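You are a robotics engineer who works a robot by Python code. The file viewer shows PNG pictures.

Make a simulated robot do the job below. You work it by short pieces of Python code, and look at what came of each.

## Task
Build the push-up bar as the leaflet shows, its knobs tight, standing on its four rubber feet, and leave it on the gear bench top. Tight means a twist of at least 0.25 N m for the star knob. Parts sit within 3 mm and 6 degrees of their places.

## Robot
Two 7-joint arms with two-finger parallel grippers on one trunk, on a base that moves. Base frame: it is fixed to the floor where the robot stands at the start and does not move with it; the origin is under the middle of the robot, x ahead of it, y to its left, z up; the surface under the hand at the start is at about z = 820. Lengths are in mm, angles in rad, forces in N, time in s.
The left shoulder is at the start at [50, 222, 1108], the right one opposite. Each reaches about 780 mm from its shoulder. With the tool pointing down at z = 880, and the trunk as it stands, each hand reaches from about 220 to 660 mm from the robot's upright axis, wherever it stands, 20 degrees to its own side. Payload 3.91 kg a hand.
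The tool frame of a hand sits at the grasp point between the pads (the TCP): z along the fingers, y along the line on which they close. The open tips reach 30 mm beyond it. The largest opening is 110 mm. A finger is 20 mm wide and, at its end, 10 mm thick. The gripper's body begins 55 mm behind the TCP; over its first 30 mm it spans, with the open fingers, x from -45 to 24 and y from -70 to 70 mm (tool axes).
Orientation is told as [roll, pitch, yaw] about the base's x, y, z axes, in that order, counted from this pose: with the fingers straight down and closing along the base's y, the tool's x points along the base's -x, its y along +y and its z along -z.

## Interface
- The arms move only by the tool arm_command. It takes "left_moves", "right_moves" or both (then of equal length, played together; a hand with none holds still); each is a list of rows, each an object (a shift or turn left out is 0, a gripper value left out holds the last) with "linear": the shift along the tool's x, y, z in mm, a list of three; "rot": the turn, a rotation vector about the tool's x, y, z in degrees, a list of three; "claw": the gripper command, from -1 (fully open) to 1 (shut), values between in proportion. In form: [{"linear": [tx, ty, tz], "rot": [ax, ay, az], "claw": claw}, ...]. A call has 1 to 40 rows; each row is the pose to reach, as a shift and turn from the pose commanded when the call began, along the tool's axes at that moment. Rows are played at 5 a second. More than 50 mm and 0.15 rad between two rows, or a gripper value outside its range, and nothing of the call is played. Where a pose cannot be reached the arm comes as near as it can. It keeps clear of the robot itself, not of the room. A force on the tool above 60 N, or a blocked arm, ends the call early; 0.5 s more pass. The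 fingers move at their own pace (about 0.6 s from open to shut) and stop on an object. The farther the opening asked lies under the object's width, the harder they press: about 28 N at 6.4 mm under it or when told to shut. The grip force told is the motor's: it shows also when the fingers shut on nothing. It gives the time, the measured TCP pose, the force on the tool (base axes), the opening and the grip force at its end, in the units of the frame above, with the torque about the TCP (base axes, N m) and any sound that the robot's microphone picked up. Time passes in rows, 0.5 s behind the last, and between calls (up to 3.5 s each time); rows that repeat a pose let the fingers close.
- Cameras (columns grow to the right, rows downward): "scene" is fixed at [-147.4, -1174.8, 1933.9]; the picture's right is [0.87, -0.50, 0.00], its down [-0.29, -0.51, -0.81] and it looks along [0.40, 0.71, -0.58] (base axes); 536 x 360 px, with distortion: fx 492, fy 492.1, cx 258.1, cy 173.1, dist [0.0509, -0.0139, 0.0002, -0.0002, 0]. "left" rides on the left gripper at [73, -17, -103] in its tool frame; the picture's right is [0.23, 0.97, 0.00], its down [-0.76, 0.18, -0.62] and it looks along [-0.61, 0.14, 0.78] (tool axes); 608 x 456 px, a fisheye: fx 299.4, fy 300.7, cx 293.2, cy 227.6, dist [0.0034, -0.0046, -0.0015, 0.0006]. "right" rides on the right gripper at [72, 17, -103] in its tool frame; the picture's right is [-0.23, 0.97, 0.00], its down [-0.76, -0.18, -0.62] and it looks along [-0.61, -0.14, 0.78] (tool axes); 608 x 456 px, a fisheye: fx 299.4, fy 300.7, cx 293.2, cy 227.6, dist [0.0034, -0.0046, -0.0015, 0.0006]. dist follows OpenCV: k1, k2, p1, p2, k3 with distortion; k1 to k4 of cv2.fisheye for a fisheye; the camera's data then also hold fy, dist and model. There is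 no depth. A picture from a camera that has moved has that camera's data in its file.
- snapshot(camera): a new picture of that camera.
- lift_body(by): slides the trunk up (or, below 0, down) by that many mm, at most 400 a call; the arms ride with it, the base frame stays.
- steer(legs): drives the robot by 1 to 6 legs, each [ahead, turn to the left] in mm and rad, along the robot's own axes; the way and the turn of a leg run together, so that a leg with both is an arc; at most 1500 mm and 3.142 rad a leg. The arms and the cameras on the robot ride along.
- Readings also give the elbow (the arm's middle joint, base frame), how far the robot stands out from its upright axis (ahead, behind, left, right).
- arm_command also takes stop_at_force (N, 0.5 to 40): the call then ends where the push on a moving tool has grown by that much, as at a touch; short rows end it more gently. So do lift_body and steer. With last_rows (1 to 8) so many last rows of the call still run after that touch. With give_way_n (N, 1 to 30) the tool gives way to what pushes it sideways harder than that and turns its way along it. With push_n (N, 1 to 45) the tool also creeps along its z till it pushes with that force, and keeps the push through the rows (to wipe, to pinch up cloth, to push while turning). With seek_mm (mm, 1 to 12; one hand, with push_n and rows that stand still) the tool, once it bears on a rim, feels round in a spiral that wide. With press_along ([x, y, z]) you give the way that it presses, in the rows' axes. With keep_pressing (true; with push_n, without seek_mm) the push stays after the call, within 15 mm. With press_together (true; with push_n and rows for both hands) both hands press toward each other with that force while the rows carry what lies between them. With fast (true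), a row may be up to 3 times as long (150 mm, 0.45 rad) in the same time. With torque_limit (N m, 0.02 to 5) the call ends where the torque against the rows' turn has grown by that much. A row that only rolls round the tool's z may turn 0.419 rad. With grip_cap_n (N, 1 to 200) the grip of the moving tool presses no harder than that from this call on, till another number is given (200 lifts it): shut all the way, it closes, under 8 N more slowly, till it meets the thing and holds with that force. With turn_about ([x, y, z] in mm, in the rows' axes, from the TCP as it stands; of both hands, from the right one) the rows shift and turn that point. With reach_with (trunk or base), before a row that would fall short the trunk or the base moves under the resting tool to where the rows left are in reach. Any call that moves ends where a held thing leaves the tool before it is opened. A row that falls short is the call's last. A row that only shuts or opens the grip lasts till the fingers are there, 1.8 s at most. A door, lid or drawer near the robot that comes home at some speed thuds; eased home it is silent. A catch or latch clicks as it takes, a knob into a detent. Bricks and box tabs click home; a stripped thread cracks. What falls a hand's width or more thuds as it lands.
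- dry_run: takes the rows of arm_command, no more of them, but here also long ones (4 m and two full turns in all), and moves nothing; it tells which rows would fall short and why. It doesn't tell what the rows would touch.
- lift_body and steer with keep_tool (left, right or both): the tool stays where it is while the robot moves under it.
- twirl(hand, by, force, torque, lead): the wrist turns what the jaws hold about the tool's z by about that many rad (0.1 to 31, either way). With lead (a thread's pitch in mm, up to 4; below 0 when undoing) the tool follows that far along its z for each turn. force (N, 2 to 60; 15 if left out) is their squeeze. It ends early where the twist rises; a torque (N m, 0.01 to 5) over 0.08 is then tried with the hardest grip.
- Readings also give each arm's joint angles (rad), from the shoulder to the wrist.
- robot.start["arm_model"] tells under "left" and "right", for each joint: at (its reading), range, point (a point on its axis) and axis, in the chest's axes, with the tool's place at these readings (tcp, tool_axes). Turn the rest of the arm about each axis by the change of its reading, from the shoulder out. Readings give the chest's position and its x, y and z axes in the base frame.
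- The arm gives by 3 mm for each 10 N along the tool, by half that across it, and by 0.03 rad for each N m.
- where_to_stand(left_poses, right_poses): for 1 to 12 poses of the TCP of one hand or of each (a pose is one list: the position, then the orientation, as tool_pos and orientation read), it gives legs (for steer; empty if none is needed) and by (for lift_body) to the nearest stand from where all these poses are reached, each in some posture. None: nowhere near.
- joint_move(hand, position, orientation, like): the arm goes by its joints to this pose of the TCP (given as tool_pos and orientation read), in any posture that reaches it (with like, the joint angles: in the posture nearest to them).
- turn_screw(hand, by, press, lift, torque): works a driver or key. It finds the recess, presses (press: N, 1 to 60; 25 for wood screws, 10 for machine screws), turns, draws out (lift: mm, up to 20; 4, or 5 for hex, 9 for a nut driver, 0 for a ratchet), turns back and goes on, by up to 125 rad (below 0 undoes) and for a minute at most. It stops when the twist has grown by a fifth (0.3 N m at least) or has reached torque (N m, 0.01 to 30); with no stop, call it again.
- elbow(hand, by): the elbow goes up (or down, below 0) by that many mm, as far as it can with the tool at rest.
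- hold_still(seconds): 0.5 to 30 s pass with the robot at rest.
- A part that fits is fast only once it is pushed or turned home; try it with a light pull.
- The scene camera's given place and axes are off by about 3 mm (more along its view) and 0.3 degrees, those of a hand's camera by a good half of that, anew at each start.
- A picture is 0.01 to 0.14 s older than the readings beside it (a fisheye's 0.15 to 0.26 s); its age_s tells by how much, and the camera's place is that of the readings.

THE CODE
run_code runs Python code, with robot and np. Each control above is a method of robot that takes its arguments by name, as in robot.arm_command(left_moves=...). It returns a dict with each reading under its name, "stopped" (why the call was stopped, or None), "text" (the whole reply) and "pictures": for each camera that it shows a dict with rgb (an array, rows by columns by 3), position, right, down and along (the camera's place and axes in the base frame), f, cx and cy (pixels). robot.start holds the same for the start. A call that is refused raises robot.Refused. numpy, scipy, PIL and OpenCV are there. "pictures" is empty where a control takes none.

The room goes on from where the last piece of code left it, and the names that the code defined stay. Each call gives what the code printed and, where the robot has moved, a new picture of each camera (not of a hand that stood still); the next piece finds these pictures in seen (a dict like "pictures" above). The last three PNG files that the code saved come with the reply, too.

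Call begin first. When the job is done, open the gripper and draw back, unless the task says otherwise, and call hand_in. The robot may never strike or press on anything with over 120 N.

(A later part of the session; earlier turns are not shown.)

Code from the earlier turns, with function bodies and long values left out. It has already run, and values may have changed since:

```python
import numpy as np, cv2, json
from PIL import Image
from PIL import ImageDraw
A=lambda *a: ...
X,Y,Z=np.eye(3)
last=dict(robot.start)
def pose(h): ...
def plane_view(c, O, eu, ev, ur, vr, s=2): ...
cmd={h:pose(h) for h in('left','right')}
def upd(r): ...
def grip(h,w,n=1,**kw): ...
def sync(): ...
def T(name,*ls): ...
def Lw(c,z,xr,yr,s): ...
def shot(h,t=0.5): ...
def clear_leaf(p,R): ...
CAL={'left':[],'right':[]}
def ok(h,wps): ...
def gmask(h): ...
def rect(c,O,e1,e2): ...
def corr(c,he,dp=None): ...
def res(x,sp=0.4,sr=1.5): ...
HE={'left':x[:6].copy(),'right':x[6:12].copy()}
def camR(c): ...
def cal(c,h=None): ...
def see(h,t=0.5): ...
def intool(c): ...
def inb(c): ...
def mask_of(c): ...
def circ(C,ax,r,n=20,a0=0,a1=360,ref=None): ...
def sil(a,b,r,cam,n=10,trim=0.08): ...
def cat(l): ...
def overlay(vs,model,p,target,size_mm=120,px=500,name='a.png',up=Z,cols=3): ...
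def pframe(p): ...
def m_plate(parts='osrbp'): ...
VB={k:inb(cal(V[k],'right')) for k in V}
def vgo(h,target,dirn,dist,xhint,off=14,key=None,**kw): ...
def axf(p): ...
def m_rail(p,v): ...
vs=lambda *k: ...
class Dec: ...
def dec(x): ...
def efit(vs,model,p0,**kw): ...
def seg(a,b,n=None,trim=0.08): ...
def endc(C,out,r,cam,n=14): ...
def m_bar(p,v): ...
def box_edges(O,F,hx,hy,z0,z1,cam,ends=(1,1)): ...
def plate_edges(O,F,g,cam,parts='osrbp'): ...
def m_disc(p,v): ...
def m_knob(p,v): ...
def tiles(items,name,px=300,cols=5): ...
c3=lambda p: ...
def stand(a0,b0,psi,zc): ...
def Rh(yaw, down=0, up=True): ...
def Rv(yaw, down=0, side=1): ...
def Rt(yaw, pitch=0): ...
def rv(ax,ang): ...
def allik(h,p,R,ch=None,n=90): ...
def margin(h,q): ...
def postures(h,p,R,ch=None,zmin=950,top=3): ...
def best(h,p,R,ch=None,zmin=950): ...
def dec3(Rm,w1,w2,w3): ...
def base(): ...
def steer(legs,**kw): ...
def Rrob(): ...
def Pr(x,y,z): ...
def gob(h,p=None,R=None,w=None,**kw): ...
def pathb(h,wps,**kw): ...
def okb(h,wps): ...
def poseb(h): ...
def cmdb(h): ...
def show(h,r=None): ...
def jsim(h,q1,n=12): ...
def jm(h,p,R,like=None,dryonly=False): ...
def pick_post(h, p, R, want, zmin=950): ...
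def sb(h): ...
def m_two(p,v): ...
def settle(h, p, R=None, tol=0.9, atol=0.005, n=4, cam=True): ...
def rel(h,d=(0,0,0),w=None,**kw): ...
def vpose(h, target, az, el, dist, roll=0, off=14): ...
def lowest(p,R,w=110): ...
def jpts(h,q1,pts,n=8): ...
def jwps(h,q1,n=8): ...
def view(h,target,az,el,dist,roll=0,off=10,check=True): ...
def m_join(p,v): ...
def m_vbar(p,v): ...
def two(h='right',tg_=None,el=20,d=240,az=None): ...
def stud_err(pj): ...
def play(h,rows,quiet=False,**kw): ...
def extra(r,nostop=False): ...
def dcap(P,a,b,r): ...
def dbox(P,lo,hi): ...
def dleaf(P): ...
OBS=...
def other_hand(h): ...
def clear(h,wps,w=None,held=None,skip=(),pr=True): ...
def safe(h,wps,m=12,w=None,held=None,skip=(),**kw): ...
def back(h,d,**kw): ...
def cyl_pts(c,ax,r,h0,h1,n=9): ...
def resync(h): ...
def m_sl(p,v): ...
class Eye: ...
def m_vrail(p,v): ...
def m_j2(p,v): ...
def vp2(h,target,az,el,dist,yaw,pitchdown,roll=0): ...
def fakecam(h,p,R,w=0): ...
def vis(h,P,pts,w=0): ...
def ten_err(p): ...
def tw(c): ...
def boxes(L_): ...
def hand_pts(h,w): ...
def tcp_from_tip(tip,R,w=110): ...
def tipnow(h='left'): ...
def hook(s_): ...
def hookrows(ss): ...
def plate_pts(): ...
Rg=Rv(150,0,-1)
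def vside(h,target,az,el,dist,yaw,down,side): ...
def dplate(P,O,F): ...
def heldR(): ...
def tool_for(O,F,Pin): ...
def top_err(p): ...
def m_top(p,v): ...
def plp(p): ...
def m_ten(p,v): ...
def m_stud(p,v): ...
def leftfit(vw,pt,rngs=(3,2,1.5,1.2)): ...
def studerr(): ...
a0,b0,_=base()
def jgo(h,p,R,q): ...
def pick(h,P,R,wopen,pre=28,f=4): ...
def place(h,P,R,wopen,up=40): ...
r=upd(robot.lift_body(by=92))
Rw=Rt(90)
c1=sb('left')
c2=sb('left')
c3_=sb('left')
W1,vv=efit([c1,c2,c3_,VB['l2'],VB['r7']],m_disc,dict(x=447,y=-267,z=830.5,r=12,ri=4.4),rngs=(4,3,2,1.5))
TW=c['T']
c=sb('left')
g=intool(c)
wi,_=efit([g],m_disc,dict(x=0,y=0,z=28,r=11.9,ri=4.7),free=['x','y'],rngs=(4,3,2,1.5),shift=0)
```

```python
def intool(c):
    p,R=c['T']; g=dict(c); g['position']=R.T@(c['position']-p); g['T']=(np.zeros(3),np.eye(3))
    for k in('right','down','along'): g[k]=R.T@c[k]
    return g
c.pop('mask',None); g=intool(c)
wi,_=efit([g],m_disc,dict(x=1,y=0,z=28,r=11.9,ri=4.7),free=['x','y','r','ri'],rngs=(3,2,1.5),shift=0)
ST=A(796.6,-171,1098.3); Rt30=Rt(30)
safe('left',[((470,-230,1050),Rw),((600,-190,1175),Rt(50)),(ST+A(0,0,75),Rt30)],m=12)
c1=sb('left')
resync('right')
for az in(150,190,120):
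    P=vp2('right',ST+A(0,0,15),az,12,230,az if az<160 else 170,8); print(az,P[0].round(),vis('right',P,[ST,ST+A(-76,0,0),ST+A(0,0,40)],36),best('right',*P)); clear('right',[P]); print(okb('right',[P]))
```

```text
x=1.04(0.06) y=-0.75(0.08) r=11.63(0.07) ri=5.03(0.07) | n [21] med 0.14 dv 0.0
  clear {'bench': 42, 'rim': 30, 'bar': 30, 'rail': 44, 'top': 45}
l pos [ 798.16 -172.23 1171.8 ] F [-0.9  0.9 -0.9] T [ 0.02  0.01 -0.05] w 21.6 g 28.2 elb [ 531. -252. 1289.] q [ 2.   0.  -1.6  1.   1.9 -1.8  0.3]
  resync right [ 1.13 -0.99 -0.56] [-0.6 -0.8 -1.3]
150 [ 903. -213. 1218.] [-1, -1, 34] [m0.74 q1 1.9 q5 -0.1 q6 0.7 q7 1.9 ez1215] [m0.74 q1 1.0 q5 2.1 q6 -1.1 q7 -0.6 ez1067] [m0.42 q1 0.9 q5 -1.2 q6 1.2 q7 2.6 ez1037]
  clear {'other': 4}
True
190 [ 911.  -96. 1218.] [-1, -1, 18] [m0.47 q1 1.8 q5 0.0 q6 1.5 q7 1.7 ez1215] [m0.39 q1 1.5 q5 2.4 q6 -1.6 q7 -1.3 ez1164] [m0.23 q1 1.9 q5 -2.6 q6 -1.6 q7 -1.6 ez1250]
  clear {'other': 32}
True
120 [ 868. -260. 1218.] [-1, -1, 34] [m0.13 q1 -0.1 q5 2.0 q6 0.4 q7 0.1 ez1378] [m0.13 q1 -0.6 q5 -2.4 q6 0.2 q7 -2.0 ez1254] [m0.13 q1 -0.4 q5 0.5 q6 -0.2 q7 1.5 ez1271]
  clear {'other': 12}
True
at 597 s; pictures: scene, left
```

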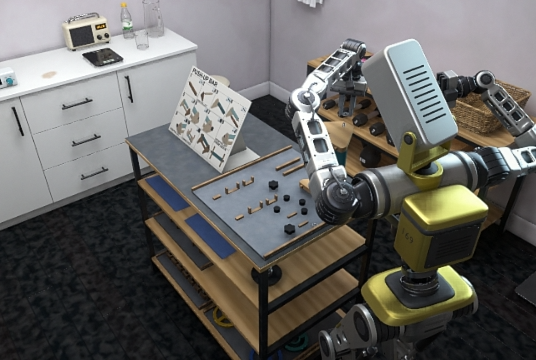

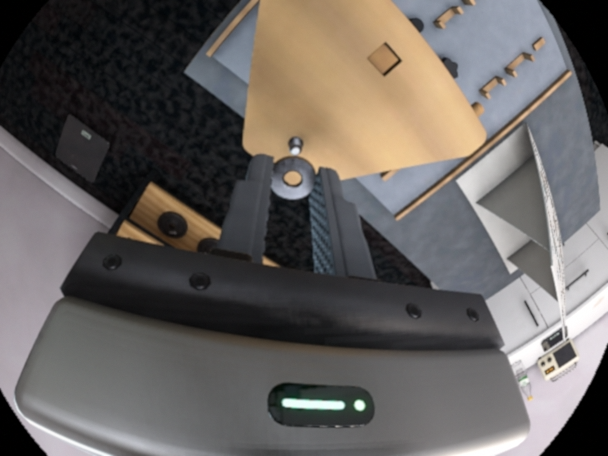

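```python
pT=dict(x=720.5,y=-171,z=1098.3,yaw=0.2,tx=0,ty=0)
pT,vv=efit([c1],m_plate('osb'),pT,free=['x','y','z','yaw'],rngs=(5,3,2,1.5),shift=0)
grip('right',0)
E2=[]
for az,yaw in((135,145),(195,172)):
    P=vp2('right',ST+A(0,0,15),az,9,255,yaw,20); E2.append(P); print(az,P[0].round(),vis('right',P,[ST,ST+A(-76,0,0),ST+A(0,0,40)],0),best('right',*P)); clear('right',[P]); print(okb('right',[P]))
overlay(vv,m_plate('osb'),pT,ST+A(-30,0,0),170,600)
```

```text
x=719.71(0.07) y=-171.14(0.07) z=1096.28(0.14) yaw=0.41(0.13) | n [54] med 0.24 dv 0.0
r pos [ 959.77 -330.16 1223.2 ] F [-0.7  0.4  0. ] T [ 0.02  0.04 -0.02] w 0.0 g 22.2 elb [1142. -660. 1093.] q [ 0.5  1.2  0.   2.   2.5 -1.1 -2.3]
135 [ 885. -266. 1186.] [71, 71, 42] [m0.45 q1 -0.4 q5 0.2 q6 0.6 q7 1.7 ez1308] [m0.45 q1 1.7 q5 -0.7 q6 0.7 q7 2.5 ez1180] [m0.45 q1 0.9 q5 2.0 q6 -1.0 q7 -0.4 ez1089]
  clear {'other': 49}
True
195 [ 922.  -72. 1186.] [40, 56, 85] NONE
  clear {'other': 45}
   dry: right hand would fall short: row 3 (row 3: the arm is stretched; short by 11.0 mm and 0.07 rad; no clear posture reaches the last pose from here; it does with the base 100.0 mm ahead and 0.0 to the left; it does with the tool turned by [0.175, 0.0, -0.489] rad about the base axes; with reach_with the robot looks for a place from which the rows are in reach)
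False
at 598 s; pictures: scene, right, a.png
```

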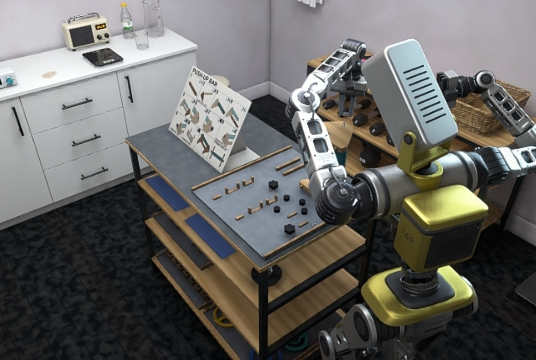

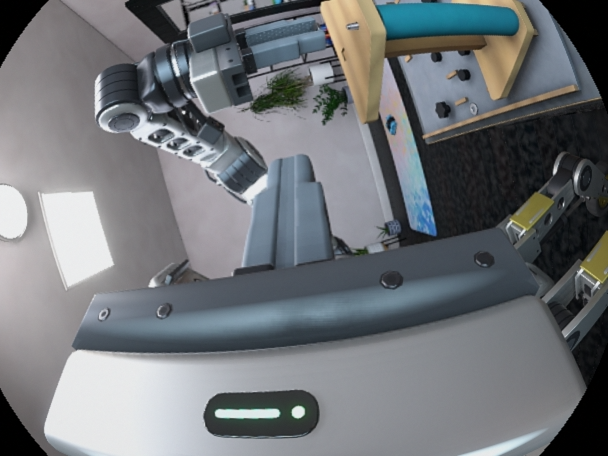

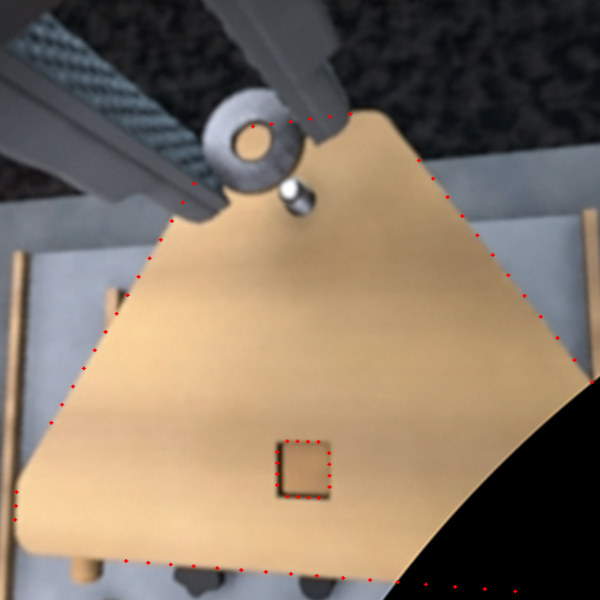

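```python
HE['left'][:3]+=A(0,0.6,-2.0)
ims=[]
for h in('left','right'):
    c=cal(dict(CAL[h][0],w=110)); g=intool(c); row=[]
    for y0 in(-75,35):
        im=Image.fromarray(plane_view(g,[10,y0,40],Y,-Z,(0,40),(0,50),8)); d=ImageDraw.Draw(im,'RGBA')
        for y in(-65,-55,55,65): d.line([((y-y0)*8,0),((y-y0)*8,400)],fill=(255,0,0,160))
        d.line([(0,80),(320,80)],fill=(255,0,0,160))
        for P_ in [(-10,55,30),(-10,-55,30),(-10,55,0),(-10,-55,0)]:
            dd=A(*P_)-g['position']; q=g['position']+dd*(10-g['position'][0])/dd[0]; u,v=(q[1]-y0)*8,(40-q[2])*8; d.ellipse([u-3,v-3,u+3,v+3],fill=(255,255,0))
        row.append(np.array(im))
    ims+=row
Image.fromarray(np.clip(np.hstack(ims)*1.0,0,255).astype(np.uint8)).save('a.png')
```

```text
at 598 s; pictures: a.png
```

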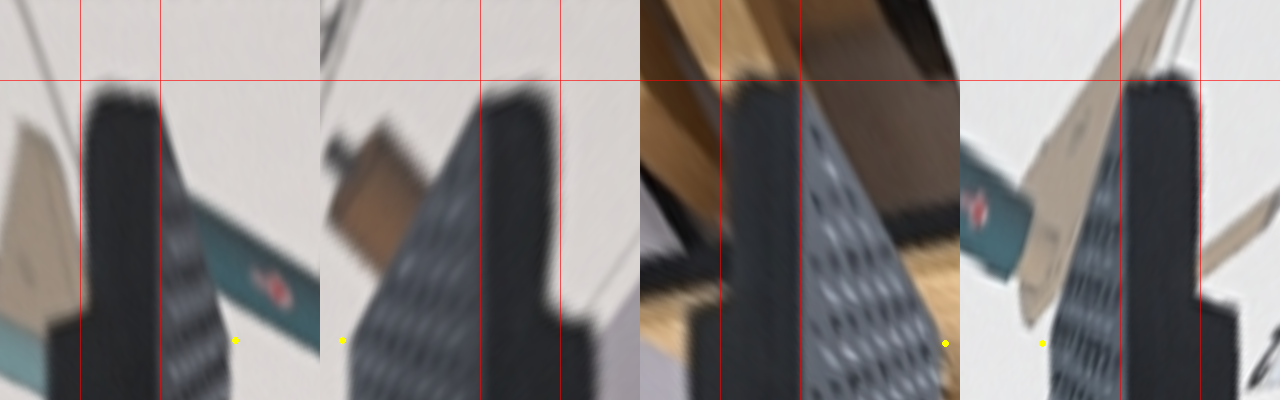

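```python
HE['left'][2]+=0.7; HE['right'][:3]+=A(0,-0.4,-0.7)
P=vp2('right',ST+A(0,0,15),178,8,240,165,19); 
safe('right',[P])
gob('left',(796.2,-170.7,1098+13+30+6),Rt30,step=8)
cL=sb('left'); cR=sb('right')
g=intool(cL); wi,_=efit([g],m_disc,dict(x=0,y=0,z=28,r=11.7,ri=4.8),free=['x','y','r','ri'],rngs=(3,2,1.5),shift=0)
def m_ws(p,v):
    T_=A(p['x'],p['y'],p['z']); c=v['position']
    E=sil(T_-Z*4,T_-Z*12,3.7,c,5,0.05)
    E+=[circ(T_,Z,2.7,8)] if v['h']=='left' else [circ(T_,Z,2.7,3,130,230,ref=c-T_)]
    return E
ws,vv=efit([cL,cR],m_ws,dict(x=796.3,y=-170.6,z=1111),rngs=(3,2,1.5),shift=0.6)
Wc=cL['T'][0]+cL['T'][1]@A(wi['x'],wi['y'],28); print('washer top',Wc)
overlay(vv,lambda p,v:m_ws(ws,v)+[circ(Wc,Z,11.7,20),circ(Wc,Z,4.7,10)],None,c3(ws),60,550)
```

```text
clear {'other': 45}
r pos [ 921.61 -132.5  1180.4 ] F [-0.9 -0.4 -0.4] T [0. 0. 0.] w 0.0 g 21.9 elb [1076. -444. 1134.] q [ 1.4  0.6 -0.9  1.1  2.3 -1.5 -1.1]
l pos [ 797.4  -171.93 1147.2 ] F [-0.1 -0.2 -1. ] T [-0.   -0.02 -0.02] w 21.6 g 28.1 elb [ 524. -243. 1282.] q [ 2.   0.  -1.6  1.1  1.9 -1.7  0.3]
x=0.34(0.08) y=0.51(0.09) r=11.72(0.09) ri=4.73(0.08) | n [20] med 0.11 dv 0.0
x=795.62(0.64) y=-169.33(0.46) z=1110.91(0.59) | n [12, 13] med 0.30 dv 0.46
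washer top [ 796.84 -171.18 1119.2 ]
at 603 s; pictures: scene, right, left, a.png
```

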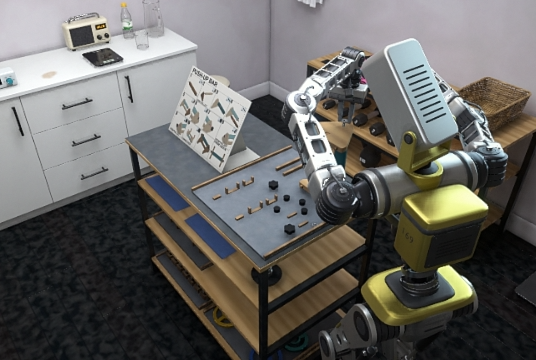

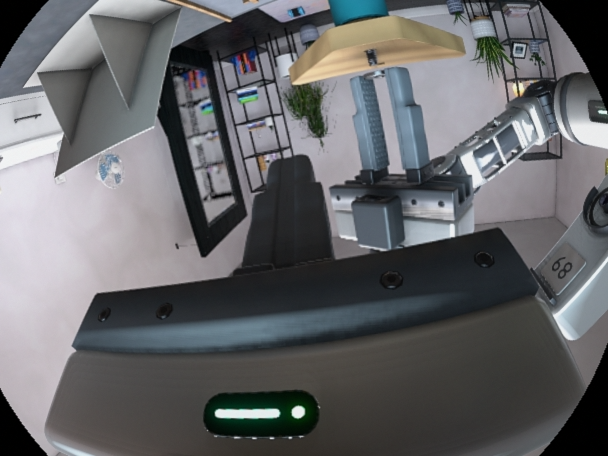

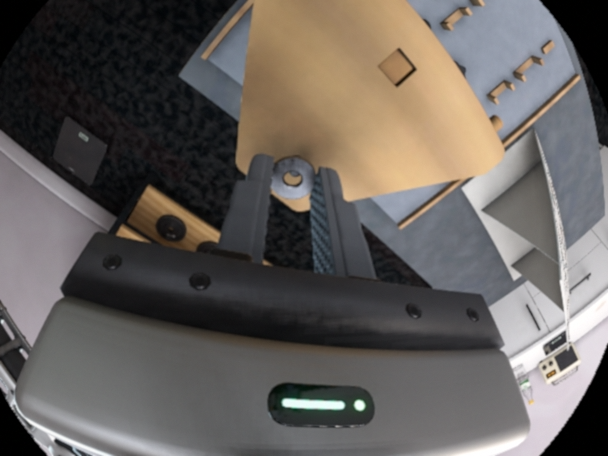

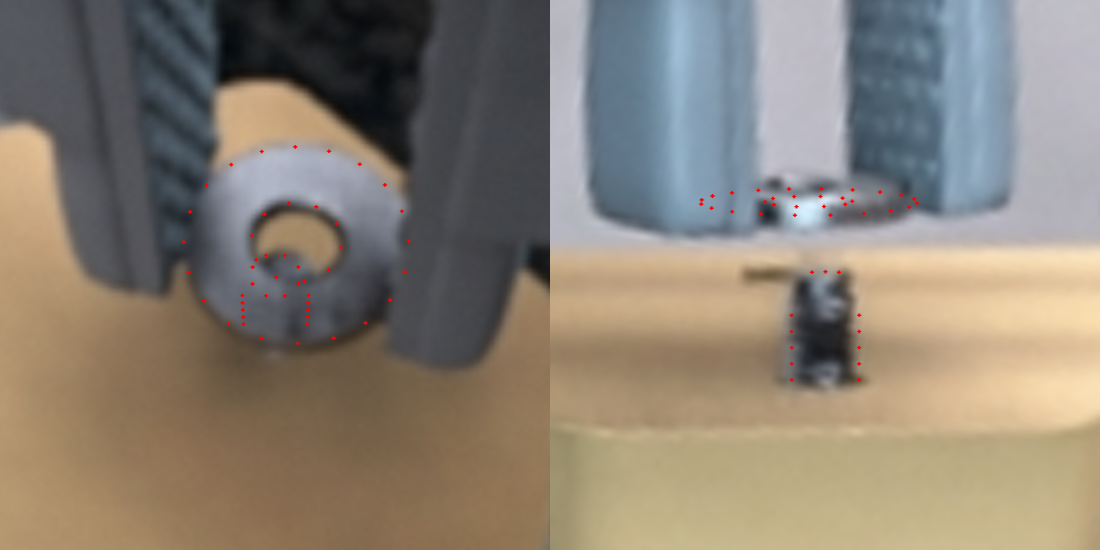

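```python
rel('left',(0,1.5,-5),step=2,stop_at_force=3)
cL=sb('left'); cR=sb('right'); Wc=cL['T'][0]+cL['T'][1]@A(wi['x'],wi['y'],28); print(Wc)
overlay([cL,cR],None,None,Wc,45,500)
```

```text
l pos [ 797.42 -170.22 1142.1 ] F [ 0.1 -0.6 -0.5] T [-0.01  0.03  0.05] w 21.6 g 27.8 elb [ 522. -246. 1278.] q [ 2.   0.  -1.6  1.1  1.9 -1.7  0.3]
[ 796.91 -169.8  1114.13]
at 605 s; pictures: scene, left, a.png
```

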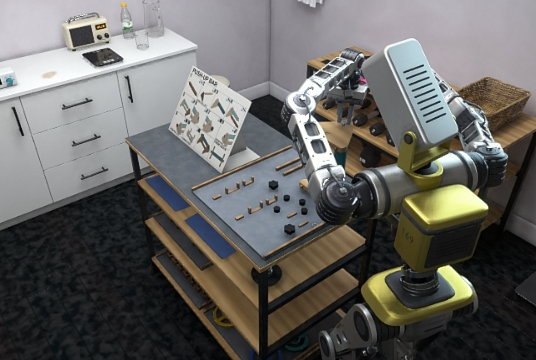

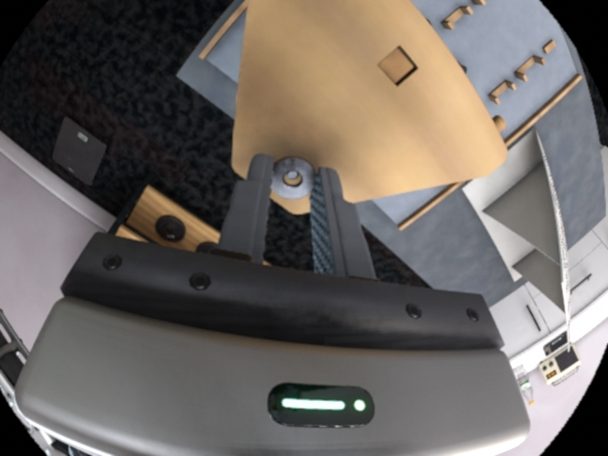

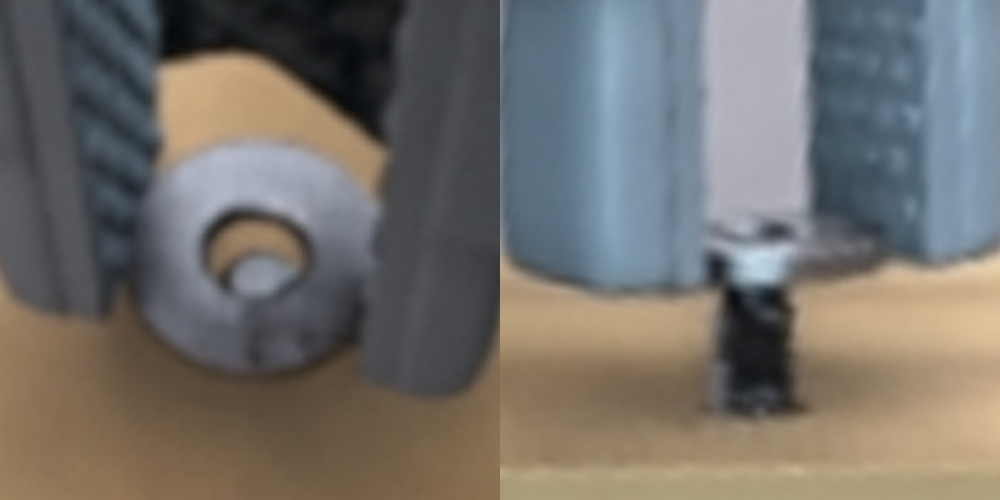

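```python
z0=poseb('left')[0][2]
rel('left',(-0.3,-0.5,-18),step=1,stop_at_force=4)
print('went',z0-poseb('left')[0][2])
cL=sb('left'); cR=sb('right'); Wc=cL['T'][0]+cL['T'][1]@A(wi['x'],wi['y'],28); print(Wc)
overlay([cL,cR],None,None,Wc,45,450)
```

```text
[stopped in row 17 (left hand): the force on the tool changed by as much as ; 5.3 mm short]
l pos [ 796.97 -171.37 1128.9 ] F [-0.2  0.5  0.8] T [-0.04 -0.01  0.  ] w 21.6 g 28.4 elb [ 520. -240. 1274.] q [ 1.9  0.  -1.6  1.1  1.9 -1.7  0.3]
went 13.199999999999818
[ 795.93 -169.89 1101.4 ]
at 610 s; pictures: scene, left, a.png
```

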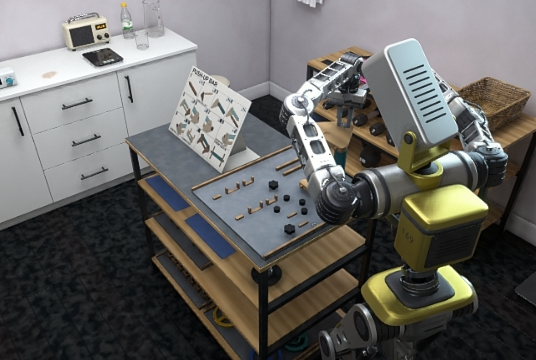

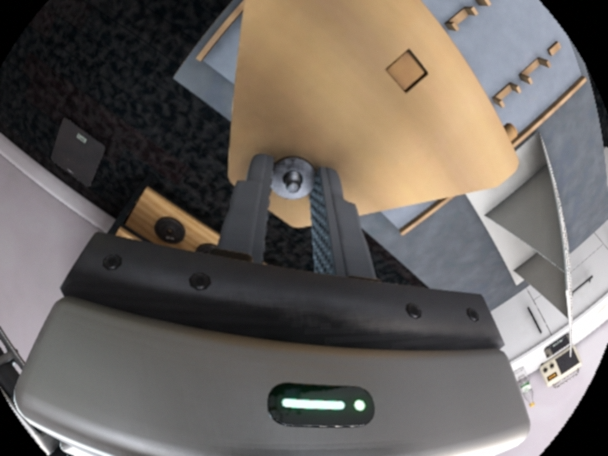

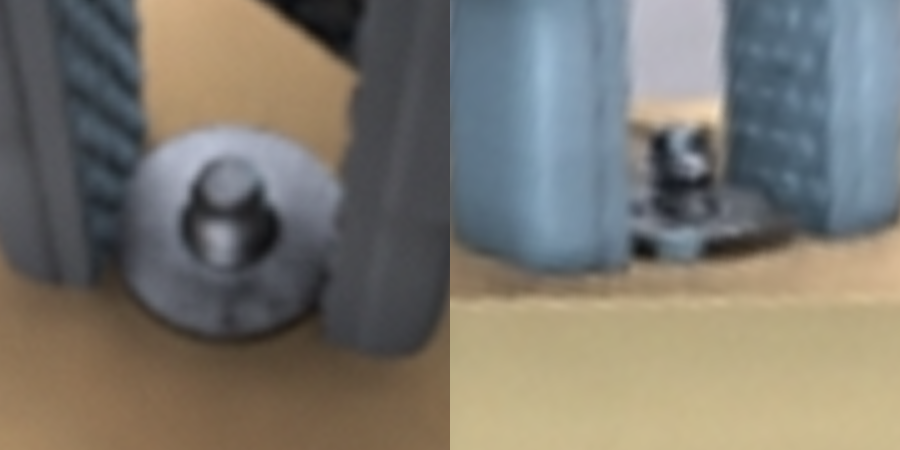

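```python
grip('left',27); rel('left',(0,0,45),step=6); grip('left',50)
cL=sb('left'); cR=sb('right')
Rk1=Rt(108.5); KRc=A(508.4,-242.1,850.6)
safe('left',[((600,-190,1175),Rt(60)),((500,-220,1050),Rk1),(KRc+A(0,0,100),Rk1)]); c1=sb('left')
gob('left',KRc+A(0,0,55),Rk1); c2=sb('left')
KR,vv=efit([c1,c2,VB['r8']],m_knob,dict(x=508.4,y=-242.1,z=850.8,r=17.4,amp=1.85,ph=-11.5),free=['x','y','z','ph'],rngs=(3,2,1.5))
tiles([(cL,None,None,ST,50),(cR,None,None,ST,50),(vv[0],m_knob,KR,c3(KR),70),(vv[1],m_knob,KR,c3(KR),70)],'a.png',350)
```

```text
l pos [ 796.46 -169.8  1129.1 ] F [ 0.3 -0.4  1.1] T [0.06 0.02 0.02] w 26.4 g 0.2 elb [ 519. -238. 1275.] q [ 1.9  0.  -1.6  1.1  1.9 -1.7  0.3]
l pos [ 795.28 -171.96 1172.7 ] F [ 0.4 -0.2 -0.3] T [ 0.01 -0.    0.  ] w 26.4 g 0.0 elb [ 527. -251. 1291.] q [ 2.   0.  -1.6  1.   1.9 -1.8  0.3]
l pos [ 795.18 -171.95 1172.8 ] F [-0.3 -0.3 -0.1] T [-0.01  0.    0.03] w 50.4 g 0.1 elb [ 527. -251. 1291.] q [ 2.   0.  -1.6  1.   1.9 -1.8  0.3]
  clear {'bar': 34, 'rail': 45, 'top': 45}
l pos [ 509.63 -243.16  951.4 ] F [0.8 0.6 0. ] T [-0.03 -0.03 -0.05] w 50.4 g 0.1 elb [ 227. -284. 1198.] q [ 1.8  1.1 -2.   2.3  1.5 -1.4  1.8]
l pos [ 508.71 -243.25  907.3 ] F [ 0.3  0.1 -0.8] T [0.03 0.01 0.  ] w 50.4 g 0.1 elb [ 232. -278. 1180.] q [ 1.7  1.1 -2.   2.3  1.4 -1.3  1.8]
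x=509.58(0.28) y=-242.86(0.28) z=851.60(0.39) ph=-9.30(0.29) | n [36, 36, 34] med 0.24 dv 0.59
at 621 s; pictures: scene, left, a.png
```

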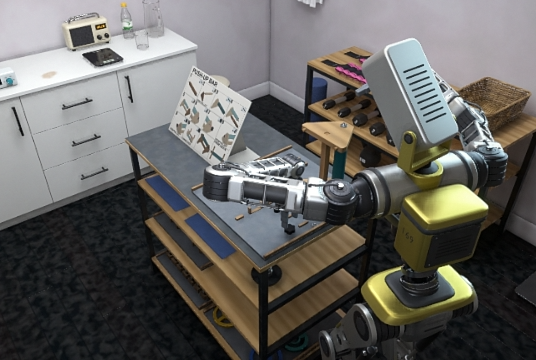

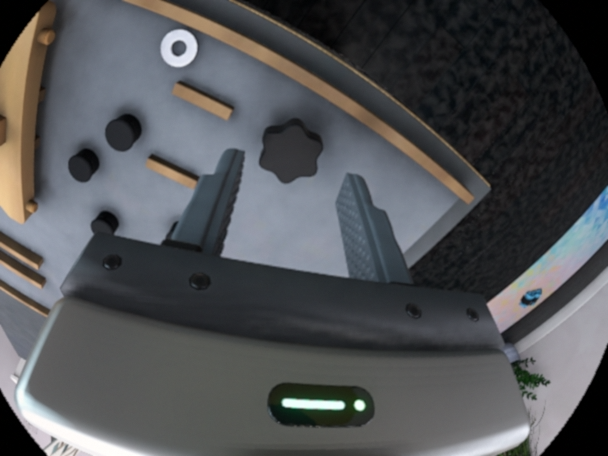

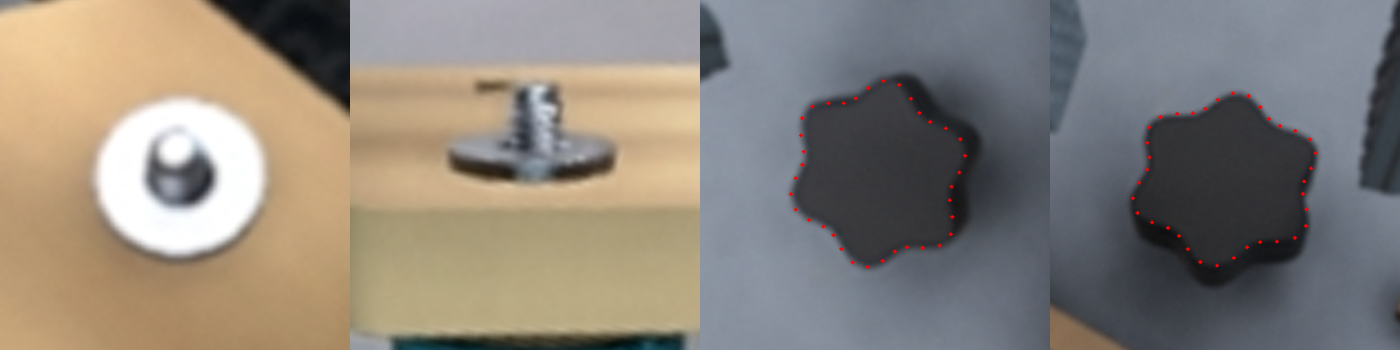

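```python
Rk1=Rt(110.7)
def knob_in_tool(h,z0,ph=None,free=('x','y','ph'),x0=(0,0)):
    c=sb(h); g=intool(c)
    k,_=efit([g],m_knob,dict(x=x0[0],y=x0[1],z=z0,r=17.4,amp=1.85,ph=0 if ph is None else ph),free=list(free),rngs=(4,3,2,1.5),shift=0); return k,c,g
gob('left',(509.6,-242.9,885),Rk1,w=48,step=8,quiet=True); settle('left',(509.6,-242.9,885),Rk1)
rel('left',(0,0,-16),step=3,stop_at_force=4,quiet=True)
for it in range(4):
    z_=poseb('left')[0][2]-851.3
    k,c,g=knob_in_tool('left',z_,free=('x','y','z','ph'))
    if abs(k['x'])<0.5 and abs(k['y'])<0.8: break
    rel('left',c['T'][1]@A(k['x']*0.8,k['y']*0.8,0),quiet=True)
grip('left',0,2); rel('left',(0,0,40),step=6)
kk,c,g=knob_in_tool('left',k['z'],free=('x','y','z','ph'))
overlay([g],m_knob,kk,[0,0,20],70,450,up=-X)
```

```text
settle left 4 err [-0.69  0.33  1.04] mrad [ 3.5 -1.3  2.1]
x=0.00(0.23) y=-0.84(0.09) z=17.30(0.36) ph=-1.39(0.41) | n [32] med 0.30 dv 0.0
x=0.79(0.22) y=-0.02(0.09) z=16.94(0.35) ph=-1.39(0.39) | n [33] med 0.25 dv 0.0
x=0.73(0.23) y=-0.01(0.09) z=17.04(0.35) ph=-1.28(0.38) | n [32] med 0.22 dv 0.0
x=0.32(0.23) y=0.36(0.09) z=16.43(0.35) ph=-1.00(0.39) | n [30] med 0.24 dv 0.0
l pos [ 510.23 -242.43  867.2 ] F [-0.3 -0.3  0.8] T [-0.01  0.01 -0.01] w 34.9 g 28.3 elb [ 244. -270. 1164.] q [ 1.6  1.  -2.1  2.2  1.3 -1.2  1.9]
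l pos [ 511.99 -241.25  908.6 ] F [-0.5 -0.4  0.1] T [-0.03  0.    0.  ] w 34.9 g 28.2 elb [ 238. -274. 1177.] q [ 1.7  1.1 -2.   2.3  1.4 -1.3  1.9]
x=-1.19(0.38) y=0.41(0.14) z=18.86(0.54) ph=0.39(0.57) | n [19] med 0.22 dv 0.0
at 634 s; pictures: scene, left, a.png
```

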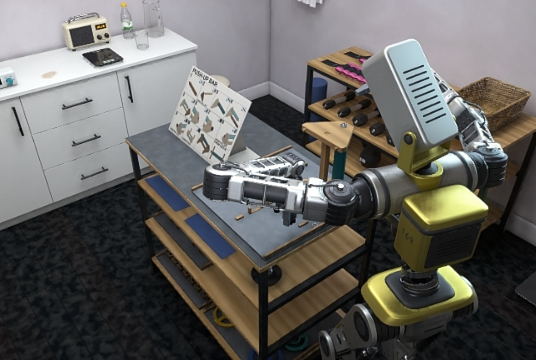

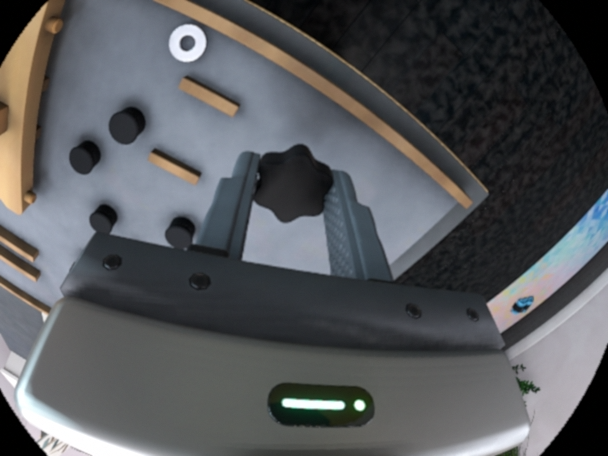

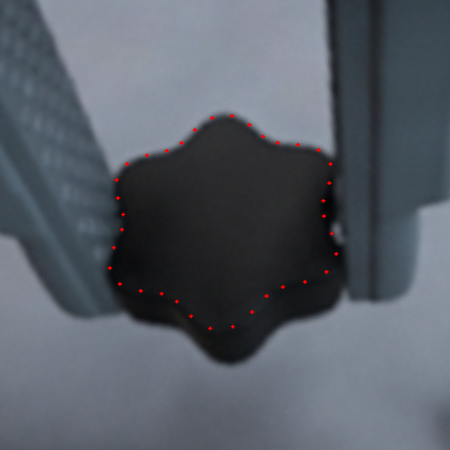

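```python
KN=cyl_pts((0,0,0),Z,19,17,40,3)
safe('left',[((500,-220,1060),Rk1),((600,-190,1185),Rt(60)),(A(796.3,-170,1111+39+14),Rt30)],m=10,held=KN)
rel('left',(0,0,-9),step=3,quiet=True)
eyeR=Eye('right',[vp2('right',ST+A(0,0,15),178,5,240,165,16),vp2('right',ST+A(0,0,15),128,5,245,142,16)],vp2('right',ST+A(0,0,15),155,5,260,153,16))
vw=eyeR()
def m_hub(p,v):
    c=v['position']; H=A(p['hx'],p['hy'],p['hz']); T_=A(p['x'],p['y'],p['z'])
    E=sil(H+Z*1,H+Z*8,p['hr'],c,6,0.05)+[circ(H,Z,p['hr']-0.3,8,-60,60,ref=c-H)]
    if p['s']: E+=sil(T_-Z*4,T_-Z*9,3.7,c,5,0.05)
    E+=[circ(T_-Z*12.6,Z,11.8,8,-60,60,ref=c-T_)]+sil(T_-Z*11.4,T_-Z*12,11.8,c,3,0.05)
    return E
pl_,Rl_=poseb('left'); H=pl_+Rl_@A(0,0,39); print(H)
ph_=dict(hx=H[0],hy=H[1],hz=H[2],hr=8,x=796,y=-170,z=1111,s=1)
ph_,vv=efit(vw,m_hub,ph_,free=['hx','hy','hz','hr','x','y','z'],rngs=(3,2,1.5),shift=0.6)
overlay(vv,m_hub,ph_,ST+A(0,0,18),55,550)
```

```text
clear {'bench': 52, 'rim': 44, 'bar': 13, 'rail': 30, 'top': 25, 'other': 61}
l pos [ 795.5  -170.98 1165.2 ] F [-0.1  0.4 -0.8] T [-0.03 -0.02  0.  ] w 34.9 g 28.0 elb [ 526. -245. 1286.] q [ 2.   0.  -1.6  1.   1.9 -1.8  0.3]
[ 796.11 -171.15 1116.3 ]
hx=794.88(0.85) hy=-169.84(0.59) hz=1115.27(0.44) hr=9.21(0.07) x=795.75(0.84) y=-169.05(0.59) z=1111.84(0.46) | n [41, 44] med 0.11 dv 0.5
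at 645 s; pictures: scene, right, left, a.png
```

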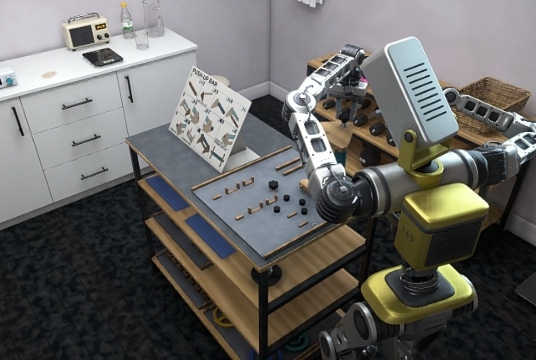

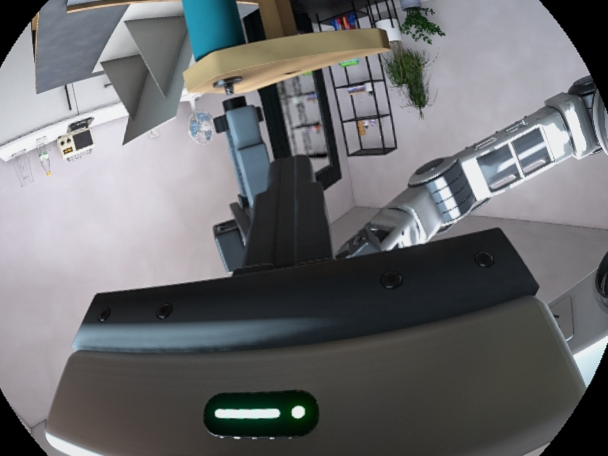

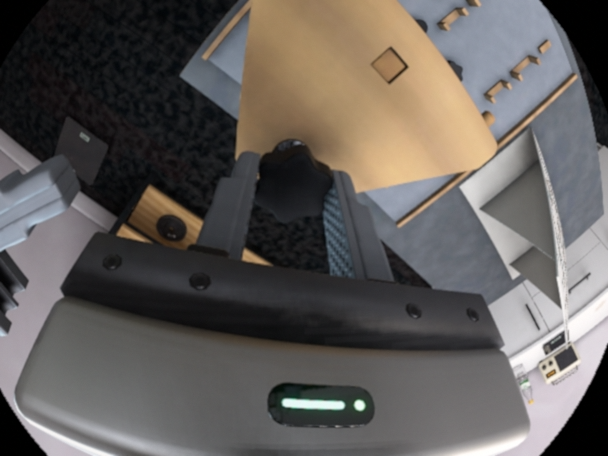

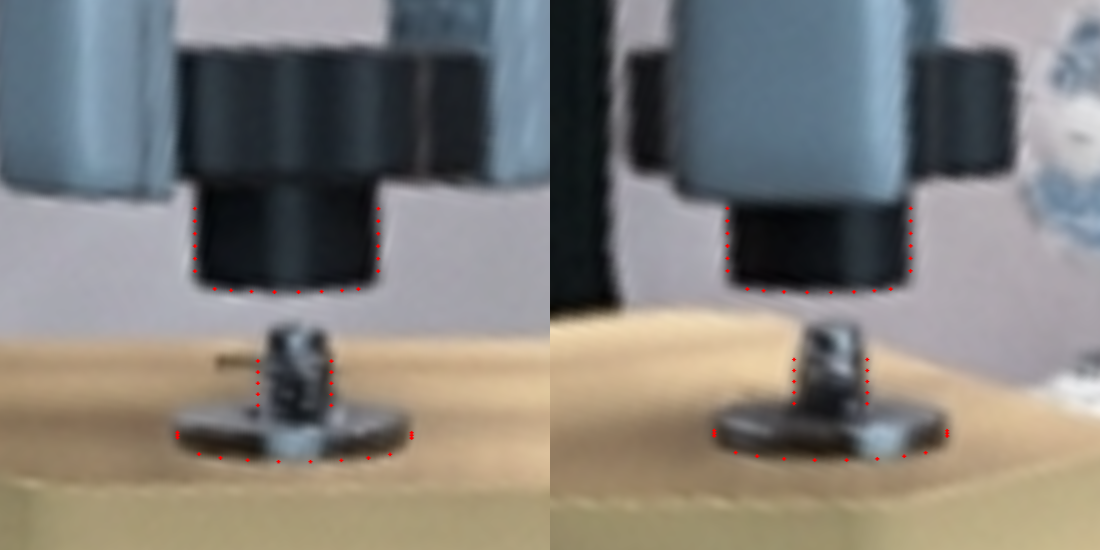

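```python
FH=['hx','hy','hz','x','y','z']
for it in range(5):
    e=A(ph_['x']-ph_['hx'],ph_['y']-ph_['hy']+0.15,0); print('err',e)
    if np.linalg.norm(e)<0.5: break
    rel('left',e*0.75,quiet=True); ph_.update(hx=ph_['hx']+e[0]*.75,hy=ph_['hy']+e[1]*.75)
    ph_,vv=efit(eyeR(),m_hub,ph_,free=FH,rngs=(2.5,2,1.5),shift=0.6)
z0=poseb('left')[0][2]
rel('left',(0,0,-16),step=1,stop_at_force=4); dz=z0-poseb('left')[0][2]; print('went',dz)
ph_.update(hz=ph_['hz']-dz,s=0)
ph_,vv=efit(eyeR(),m_hub,ph_,free=FH,rngs=(2.5,2,1.5),shift=0.6)
overlay(vv,m_hub,ph_,ST+A(0,0,15),55,450)
```

```text
err [0.88 0.94 0.  ]
hx=796.32(0.77) hy=-170.38(0.56) hz=1115.54(0.44) x=796.52(0.77) y=-170.62(0.56) z=1112.16(0.45) | n [44, 38] med 0.11 dv 0.39
err [ 0.2  -0.09  0.  ]
  [stopped in row 12 (left hand): the force on the tool changed by as much as ; 7.3 mm short]
l pos [ 797.04 -170.78 1146.1 ] F [-0.6  1.3  1. ] T [0.   0.   0.04] w 34.9 g 28.2 elb [ 525. -240. 1281.] q [ 1.9  0.  -1.6  1.1  1.9 -1.8  0.3]
went 7.7000000000000455
hx=797.20(0.77) hy=-170.42(0.56) hz=1106.60(0.44) x=797.60(0.78) y=-170.13(0.57) z=1111.69(0.45) | n [34, 34] med 0.12 dv 0.28
at 654 s; pictures: scene, left, a.png
```

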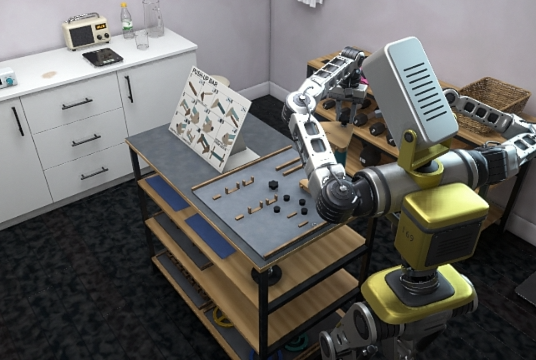

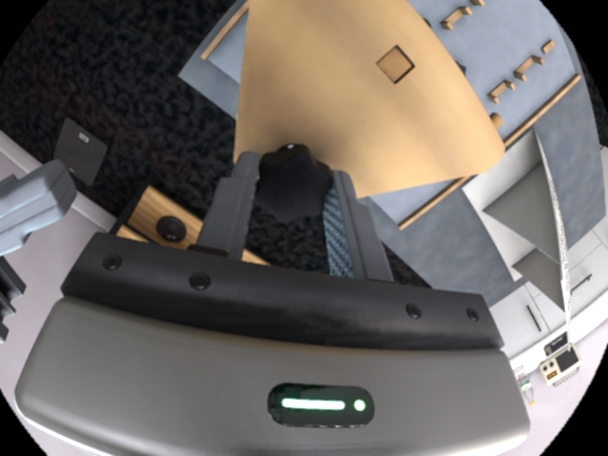

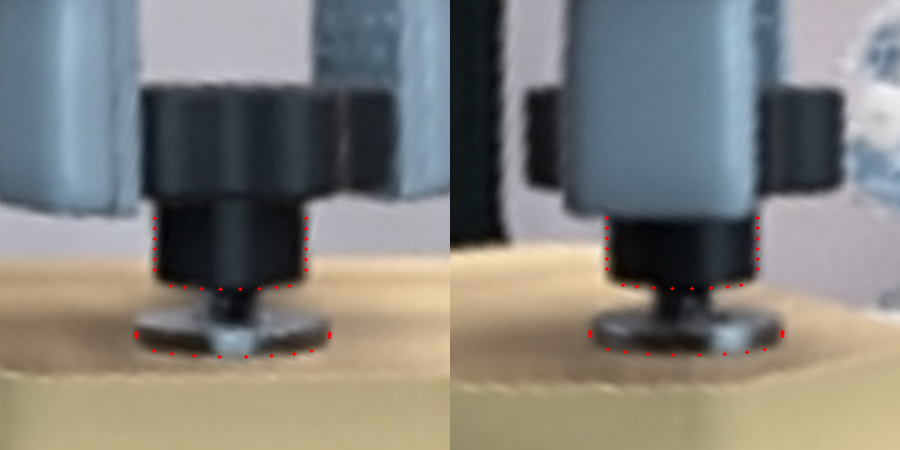

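```python
back('right',25,quiet=True)
rel('left',(0,0,-1.2),step=0.6)
def twirl(h,**kw):
    r=upd(robot.twirl(hand=h,**kw)); cmd[h]=pose(h); extra(r); show(h); return r
r=twirl('left',by=6.28,lead=1.25,force=20,torque=0.3)
c=sb('right'); ph_.update(hz=ph_['hz']-1)
p1,vv=efit([c],m_hub,ph_,free=FH,prior=dict(hx=.7,hy=.7,x=.7,y=.7),rngs=(2.5,2,1.5),shift=0); print('gap',p1['hz']-(p1['z']-10.5))
overlay(vv,m_hub,p1,ST+A(0,0,15),70,450)
```

```text
l pos [ 797.67 -169.85 1146.7 ] F [-0.3 -0.4 -0.6] T [-0.12 -0.06  0.  ] w 34.8 g 28.5 elb [ 527. -241. 1279.] q [ 1.9  0.  -1.6  1.1  1.9 -1.8  0.3]
  >> fingers rolled: 6.283 | strokes: 4
l pos [ 797.38 -169.71 1146.5 ] F [-0.3 -0.7  0.1] T [ 0.01 -0.    0.06] w 54.4 g 0.1 elb [ 543. -233. 1213.] q [ 1.7 -0.  -1.1  1.1  1.5 -2.   0.4]
hx=797.26(0.44) hy=-170.28(0.53) hz=1106.33(0.18) x=797.35(0.45) y=-170.11(0.54) z=1111.58(0.18) | n [33] med 0.13 dv 0.0
gap 5.250499134436268
at 681 s; pictures: scene, right, left, a.png
```

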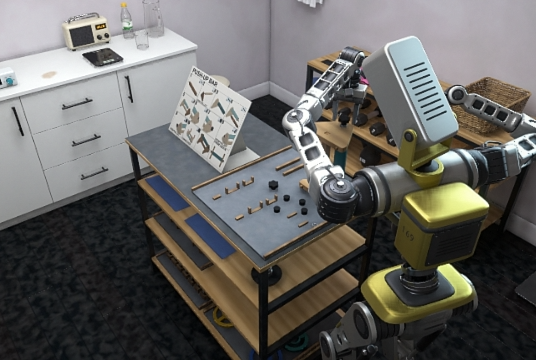

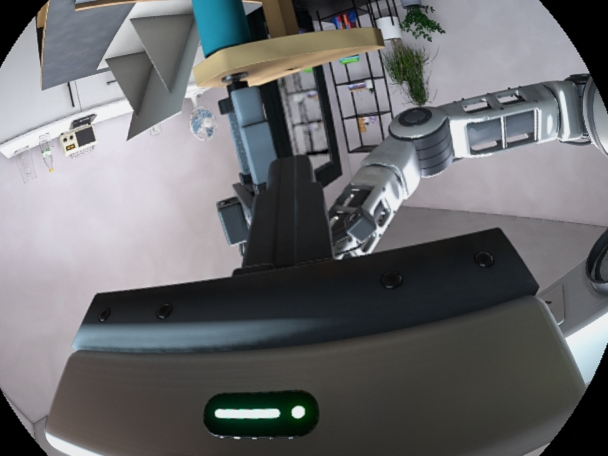

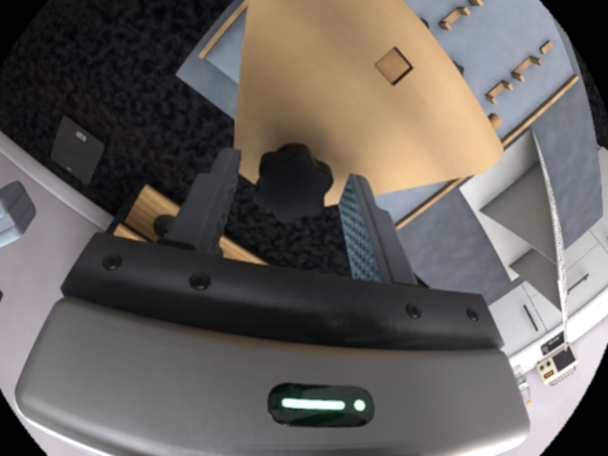

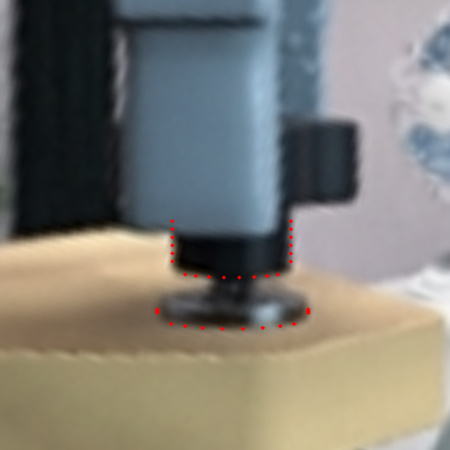

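```python
def elbow(h,by):
    r=upd(robot.elbow(hand=h,by=by)); extra(r); show(h)
elbow('left',70); resync('left')
k,c,g=knob_in_tool('left',17,free=('x','y','z','ph'))
rel('left',c['T'][1]@A(k['x'],k['y'],0),quiet=True)
grip('left',0,2); upd(robot.hold_still(seconds=1)); print(last['left_mean force'])
rel('left',(0,0,4),step=0.7,stop_at_force=7); upd(robot.hold_still(seconds=1)); print(last['left_mean force'])
c=sb('right'); overlay([c],None,None,ST+A(0,0,0),110,450)
```

```text
l pos [ 797.38 -169.71 1146.9 ] F [-0.5 -0.4  0. ] T [ 0.02 -0.01  0.02] w 54.4 g 0.0 elb [ 523. -248. 1289.] q [ 2.   0.  -1.6  1.1  1.9 -1.7  0.3]
  resync left [0.22 0.38 0.34] [ 0.9  2.  -0.6]
x=2.20(0.28) y=-0.45(0.09) z=14.25(0.41) ph=1.31(0.44) | n [24] med 0.27 dv 0.0
l pos [ 793.94 -170.58 1146.1 ] F [ 0.1 -0.2  0.5] T [-0.   -0.01  0.02] w 35.0 g 28.2 elb [ 522. -243. 1287.] q [ 2.   0.  -1.6  1.1  1.9 -1.7  0.3]
[-0.17, -0.01, 0.17]
l pos [ 794.68 -170.37 1148.5 ] F [-0.5 -0.2 -3.4] T [-0.06 -0.    0.02] w 35.0 g 28.1 elb [ 522. -247. 1287.] q [ 2.   0.  -1.6  1.1  1.9 -1.7  0.3]
[0.01, -0.05, -2.72]
at 689 s; pictures: scene, left, a.png
```

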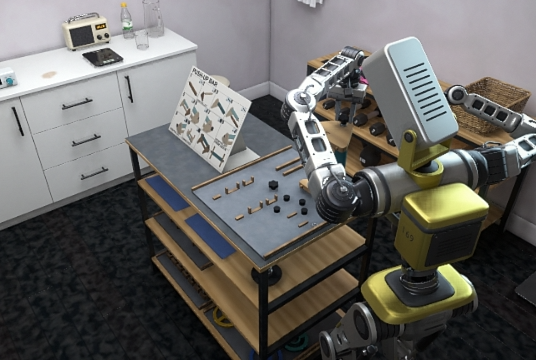

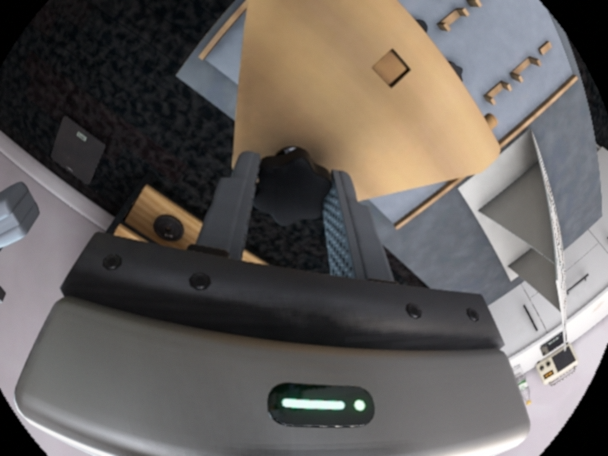

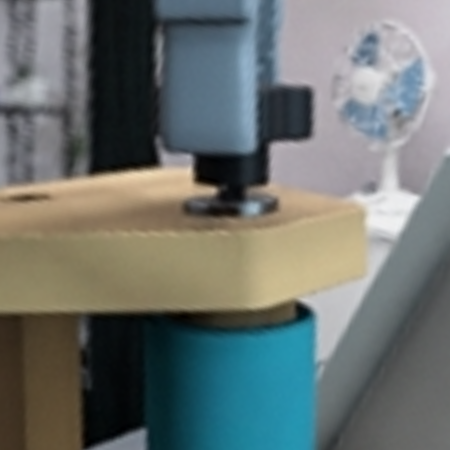

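```python
rel('left',(1.2,0.5,-3.5),step=0.7,stop_at_force=5)
grip('left',48)
r=upd(robot.hold_still(seconds=0.5)); 
k,c,g=knob_in_tool('left',poseb('left')[0][2]-1129.3)
pT,vv=efit([c,sb('right')],m_plate('osb'),dict(pT,z=1098.3),free=['x','y','z','yaw'],rngs=(5,3,2,1.5))
Op,Fp=pframe(pT); OB=Op; Rg2=Fp@Rg; Pg=Op+Fp@A(15,-45,-8.7)-30*Rg2[:,2]
resync('right'); grip('right',40)
safe('right',[(Pg-Rg2[:,2]*110+A(20,0,20),Rg2),(Pg-Rg2[:,2]*70,Rg2)])
settle('right',Pg-Rg2[:,2]*70,Rg2)
clear('right',[(Pg,Rg2)])
rel('right',Rg2[:,2]*70,step=6,stop_at_force=3)
c=sb('right'); g=intool(c); O_,F_=c['T'][1].T@(Op-c['T'][0]),c['T'][1].T@Fp; print('plate top in tool',O_)
overlay([c],m_plate('osrb'),pT,Op+A(45,-20,-9),130,450)
```

```text
l pos [ 797.   -170.37 1146.2 ] F [-0.1 -0.6  0. ] T [-0.07 -0.01  0.04] w 35.0 g 27.7 elb [ 524. -246. 1287.] q [ 2.   0.  -1.6  1.1  1.9 -1.7  0.3]
l pos [ 797.   -170.37 1146.2 ] F [ 0.3 -0.2  0.7] T [-0.02  0.   -0.03] w 47.6 g 0.1 elb [ 524. -246. 1287.] q [ 2.   0.  -1.6  1.1  1.9 -1.7  0.3]
x=-1.44(0.09) y=0.07(0.07) ph=0.21(0.50) | n [24] med 0.24 dv 0.0
x=721.41(0.37) y=-170.88(0.38) z=1098.48(0.33) yaw=1.62(0.12) | n [51, 89] med 0.28 dv 0.61
  resync right [ 0.43 -1.59  2.12] [ 1.6 -3.8  5. ]
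r pos [ 881.72 -289.78 1180.3 ] F [ 0.2  0.6 -0.5] T [ 0.02 -0.    0.  ] w 40.1 g 0.0 elb [1150. -645. 1137.] q [ 1.   1.3 -0.7  2.2  2.2 -0.7 -0.5]
  clear {'bar': 47, 'top': 29, 'other': 28}
r pos [ 825.8  -265.37 1089.9 ] F [ 0.1  0.2 -0.4] T [ 0.01 -0.   -0.01] w 40.1 g 0.0 elb [1091. -612.  991.] q [ 0.4  0.9 -0.4  2.1  2.1 -0.7 -2.6]
  settle right 4 err [-0.49 -0.5   0.02] mrad [-1.5 -5.1 -3.1]
  clear {'bar': 35, 'rail': 27, 'top': 11, 'other': 25}
r pos [ 764.48 -228.97 1086.7 ] F [-0.3 -0.3  0.1] T [ 0.02 -0.01  0.03] w 40.1 g 0.1 elb [1067. -551.  988.] q [ 0.6  0.7 -0.7  2.   1.9 -0.6 -2.4]
plate top in tool [ 30.52 -10.    66.23]
at 705 s; pictures: scene, right, left, a.png
```

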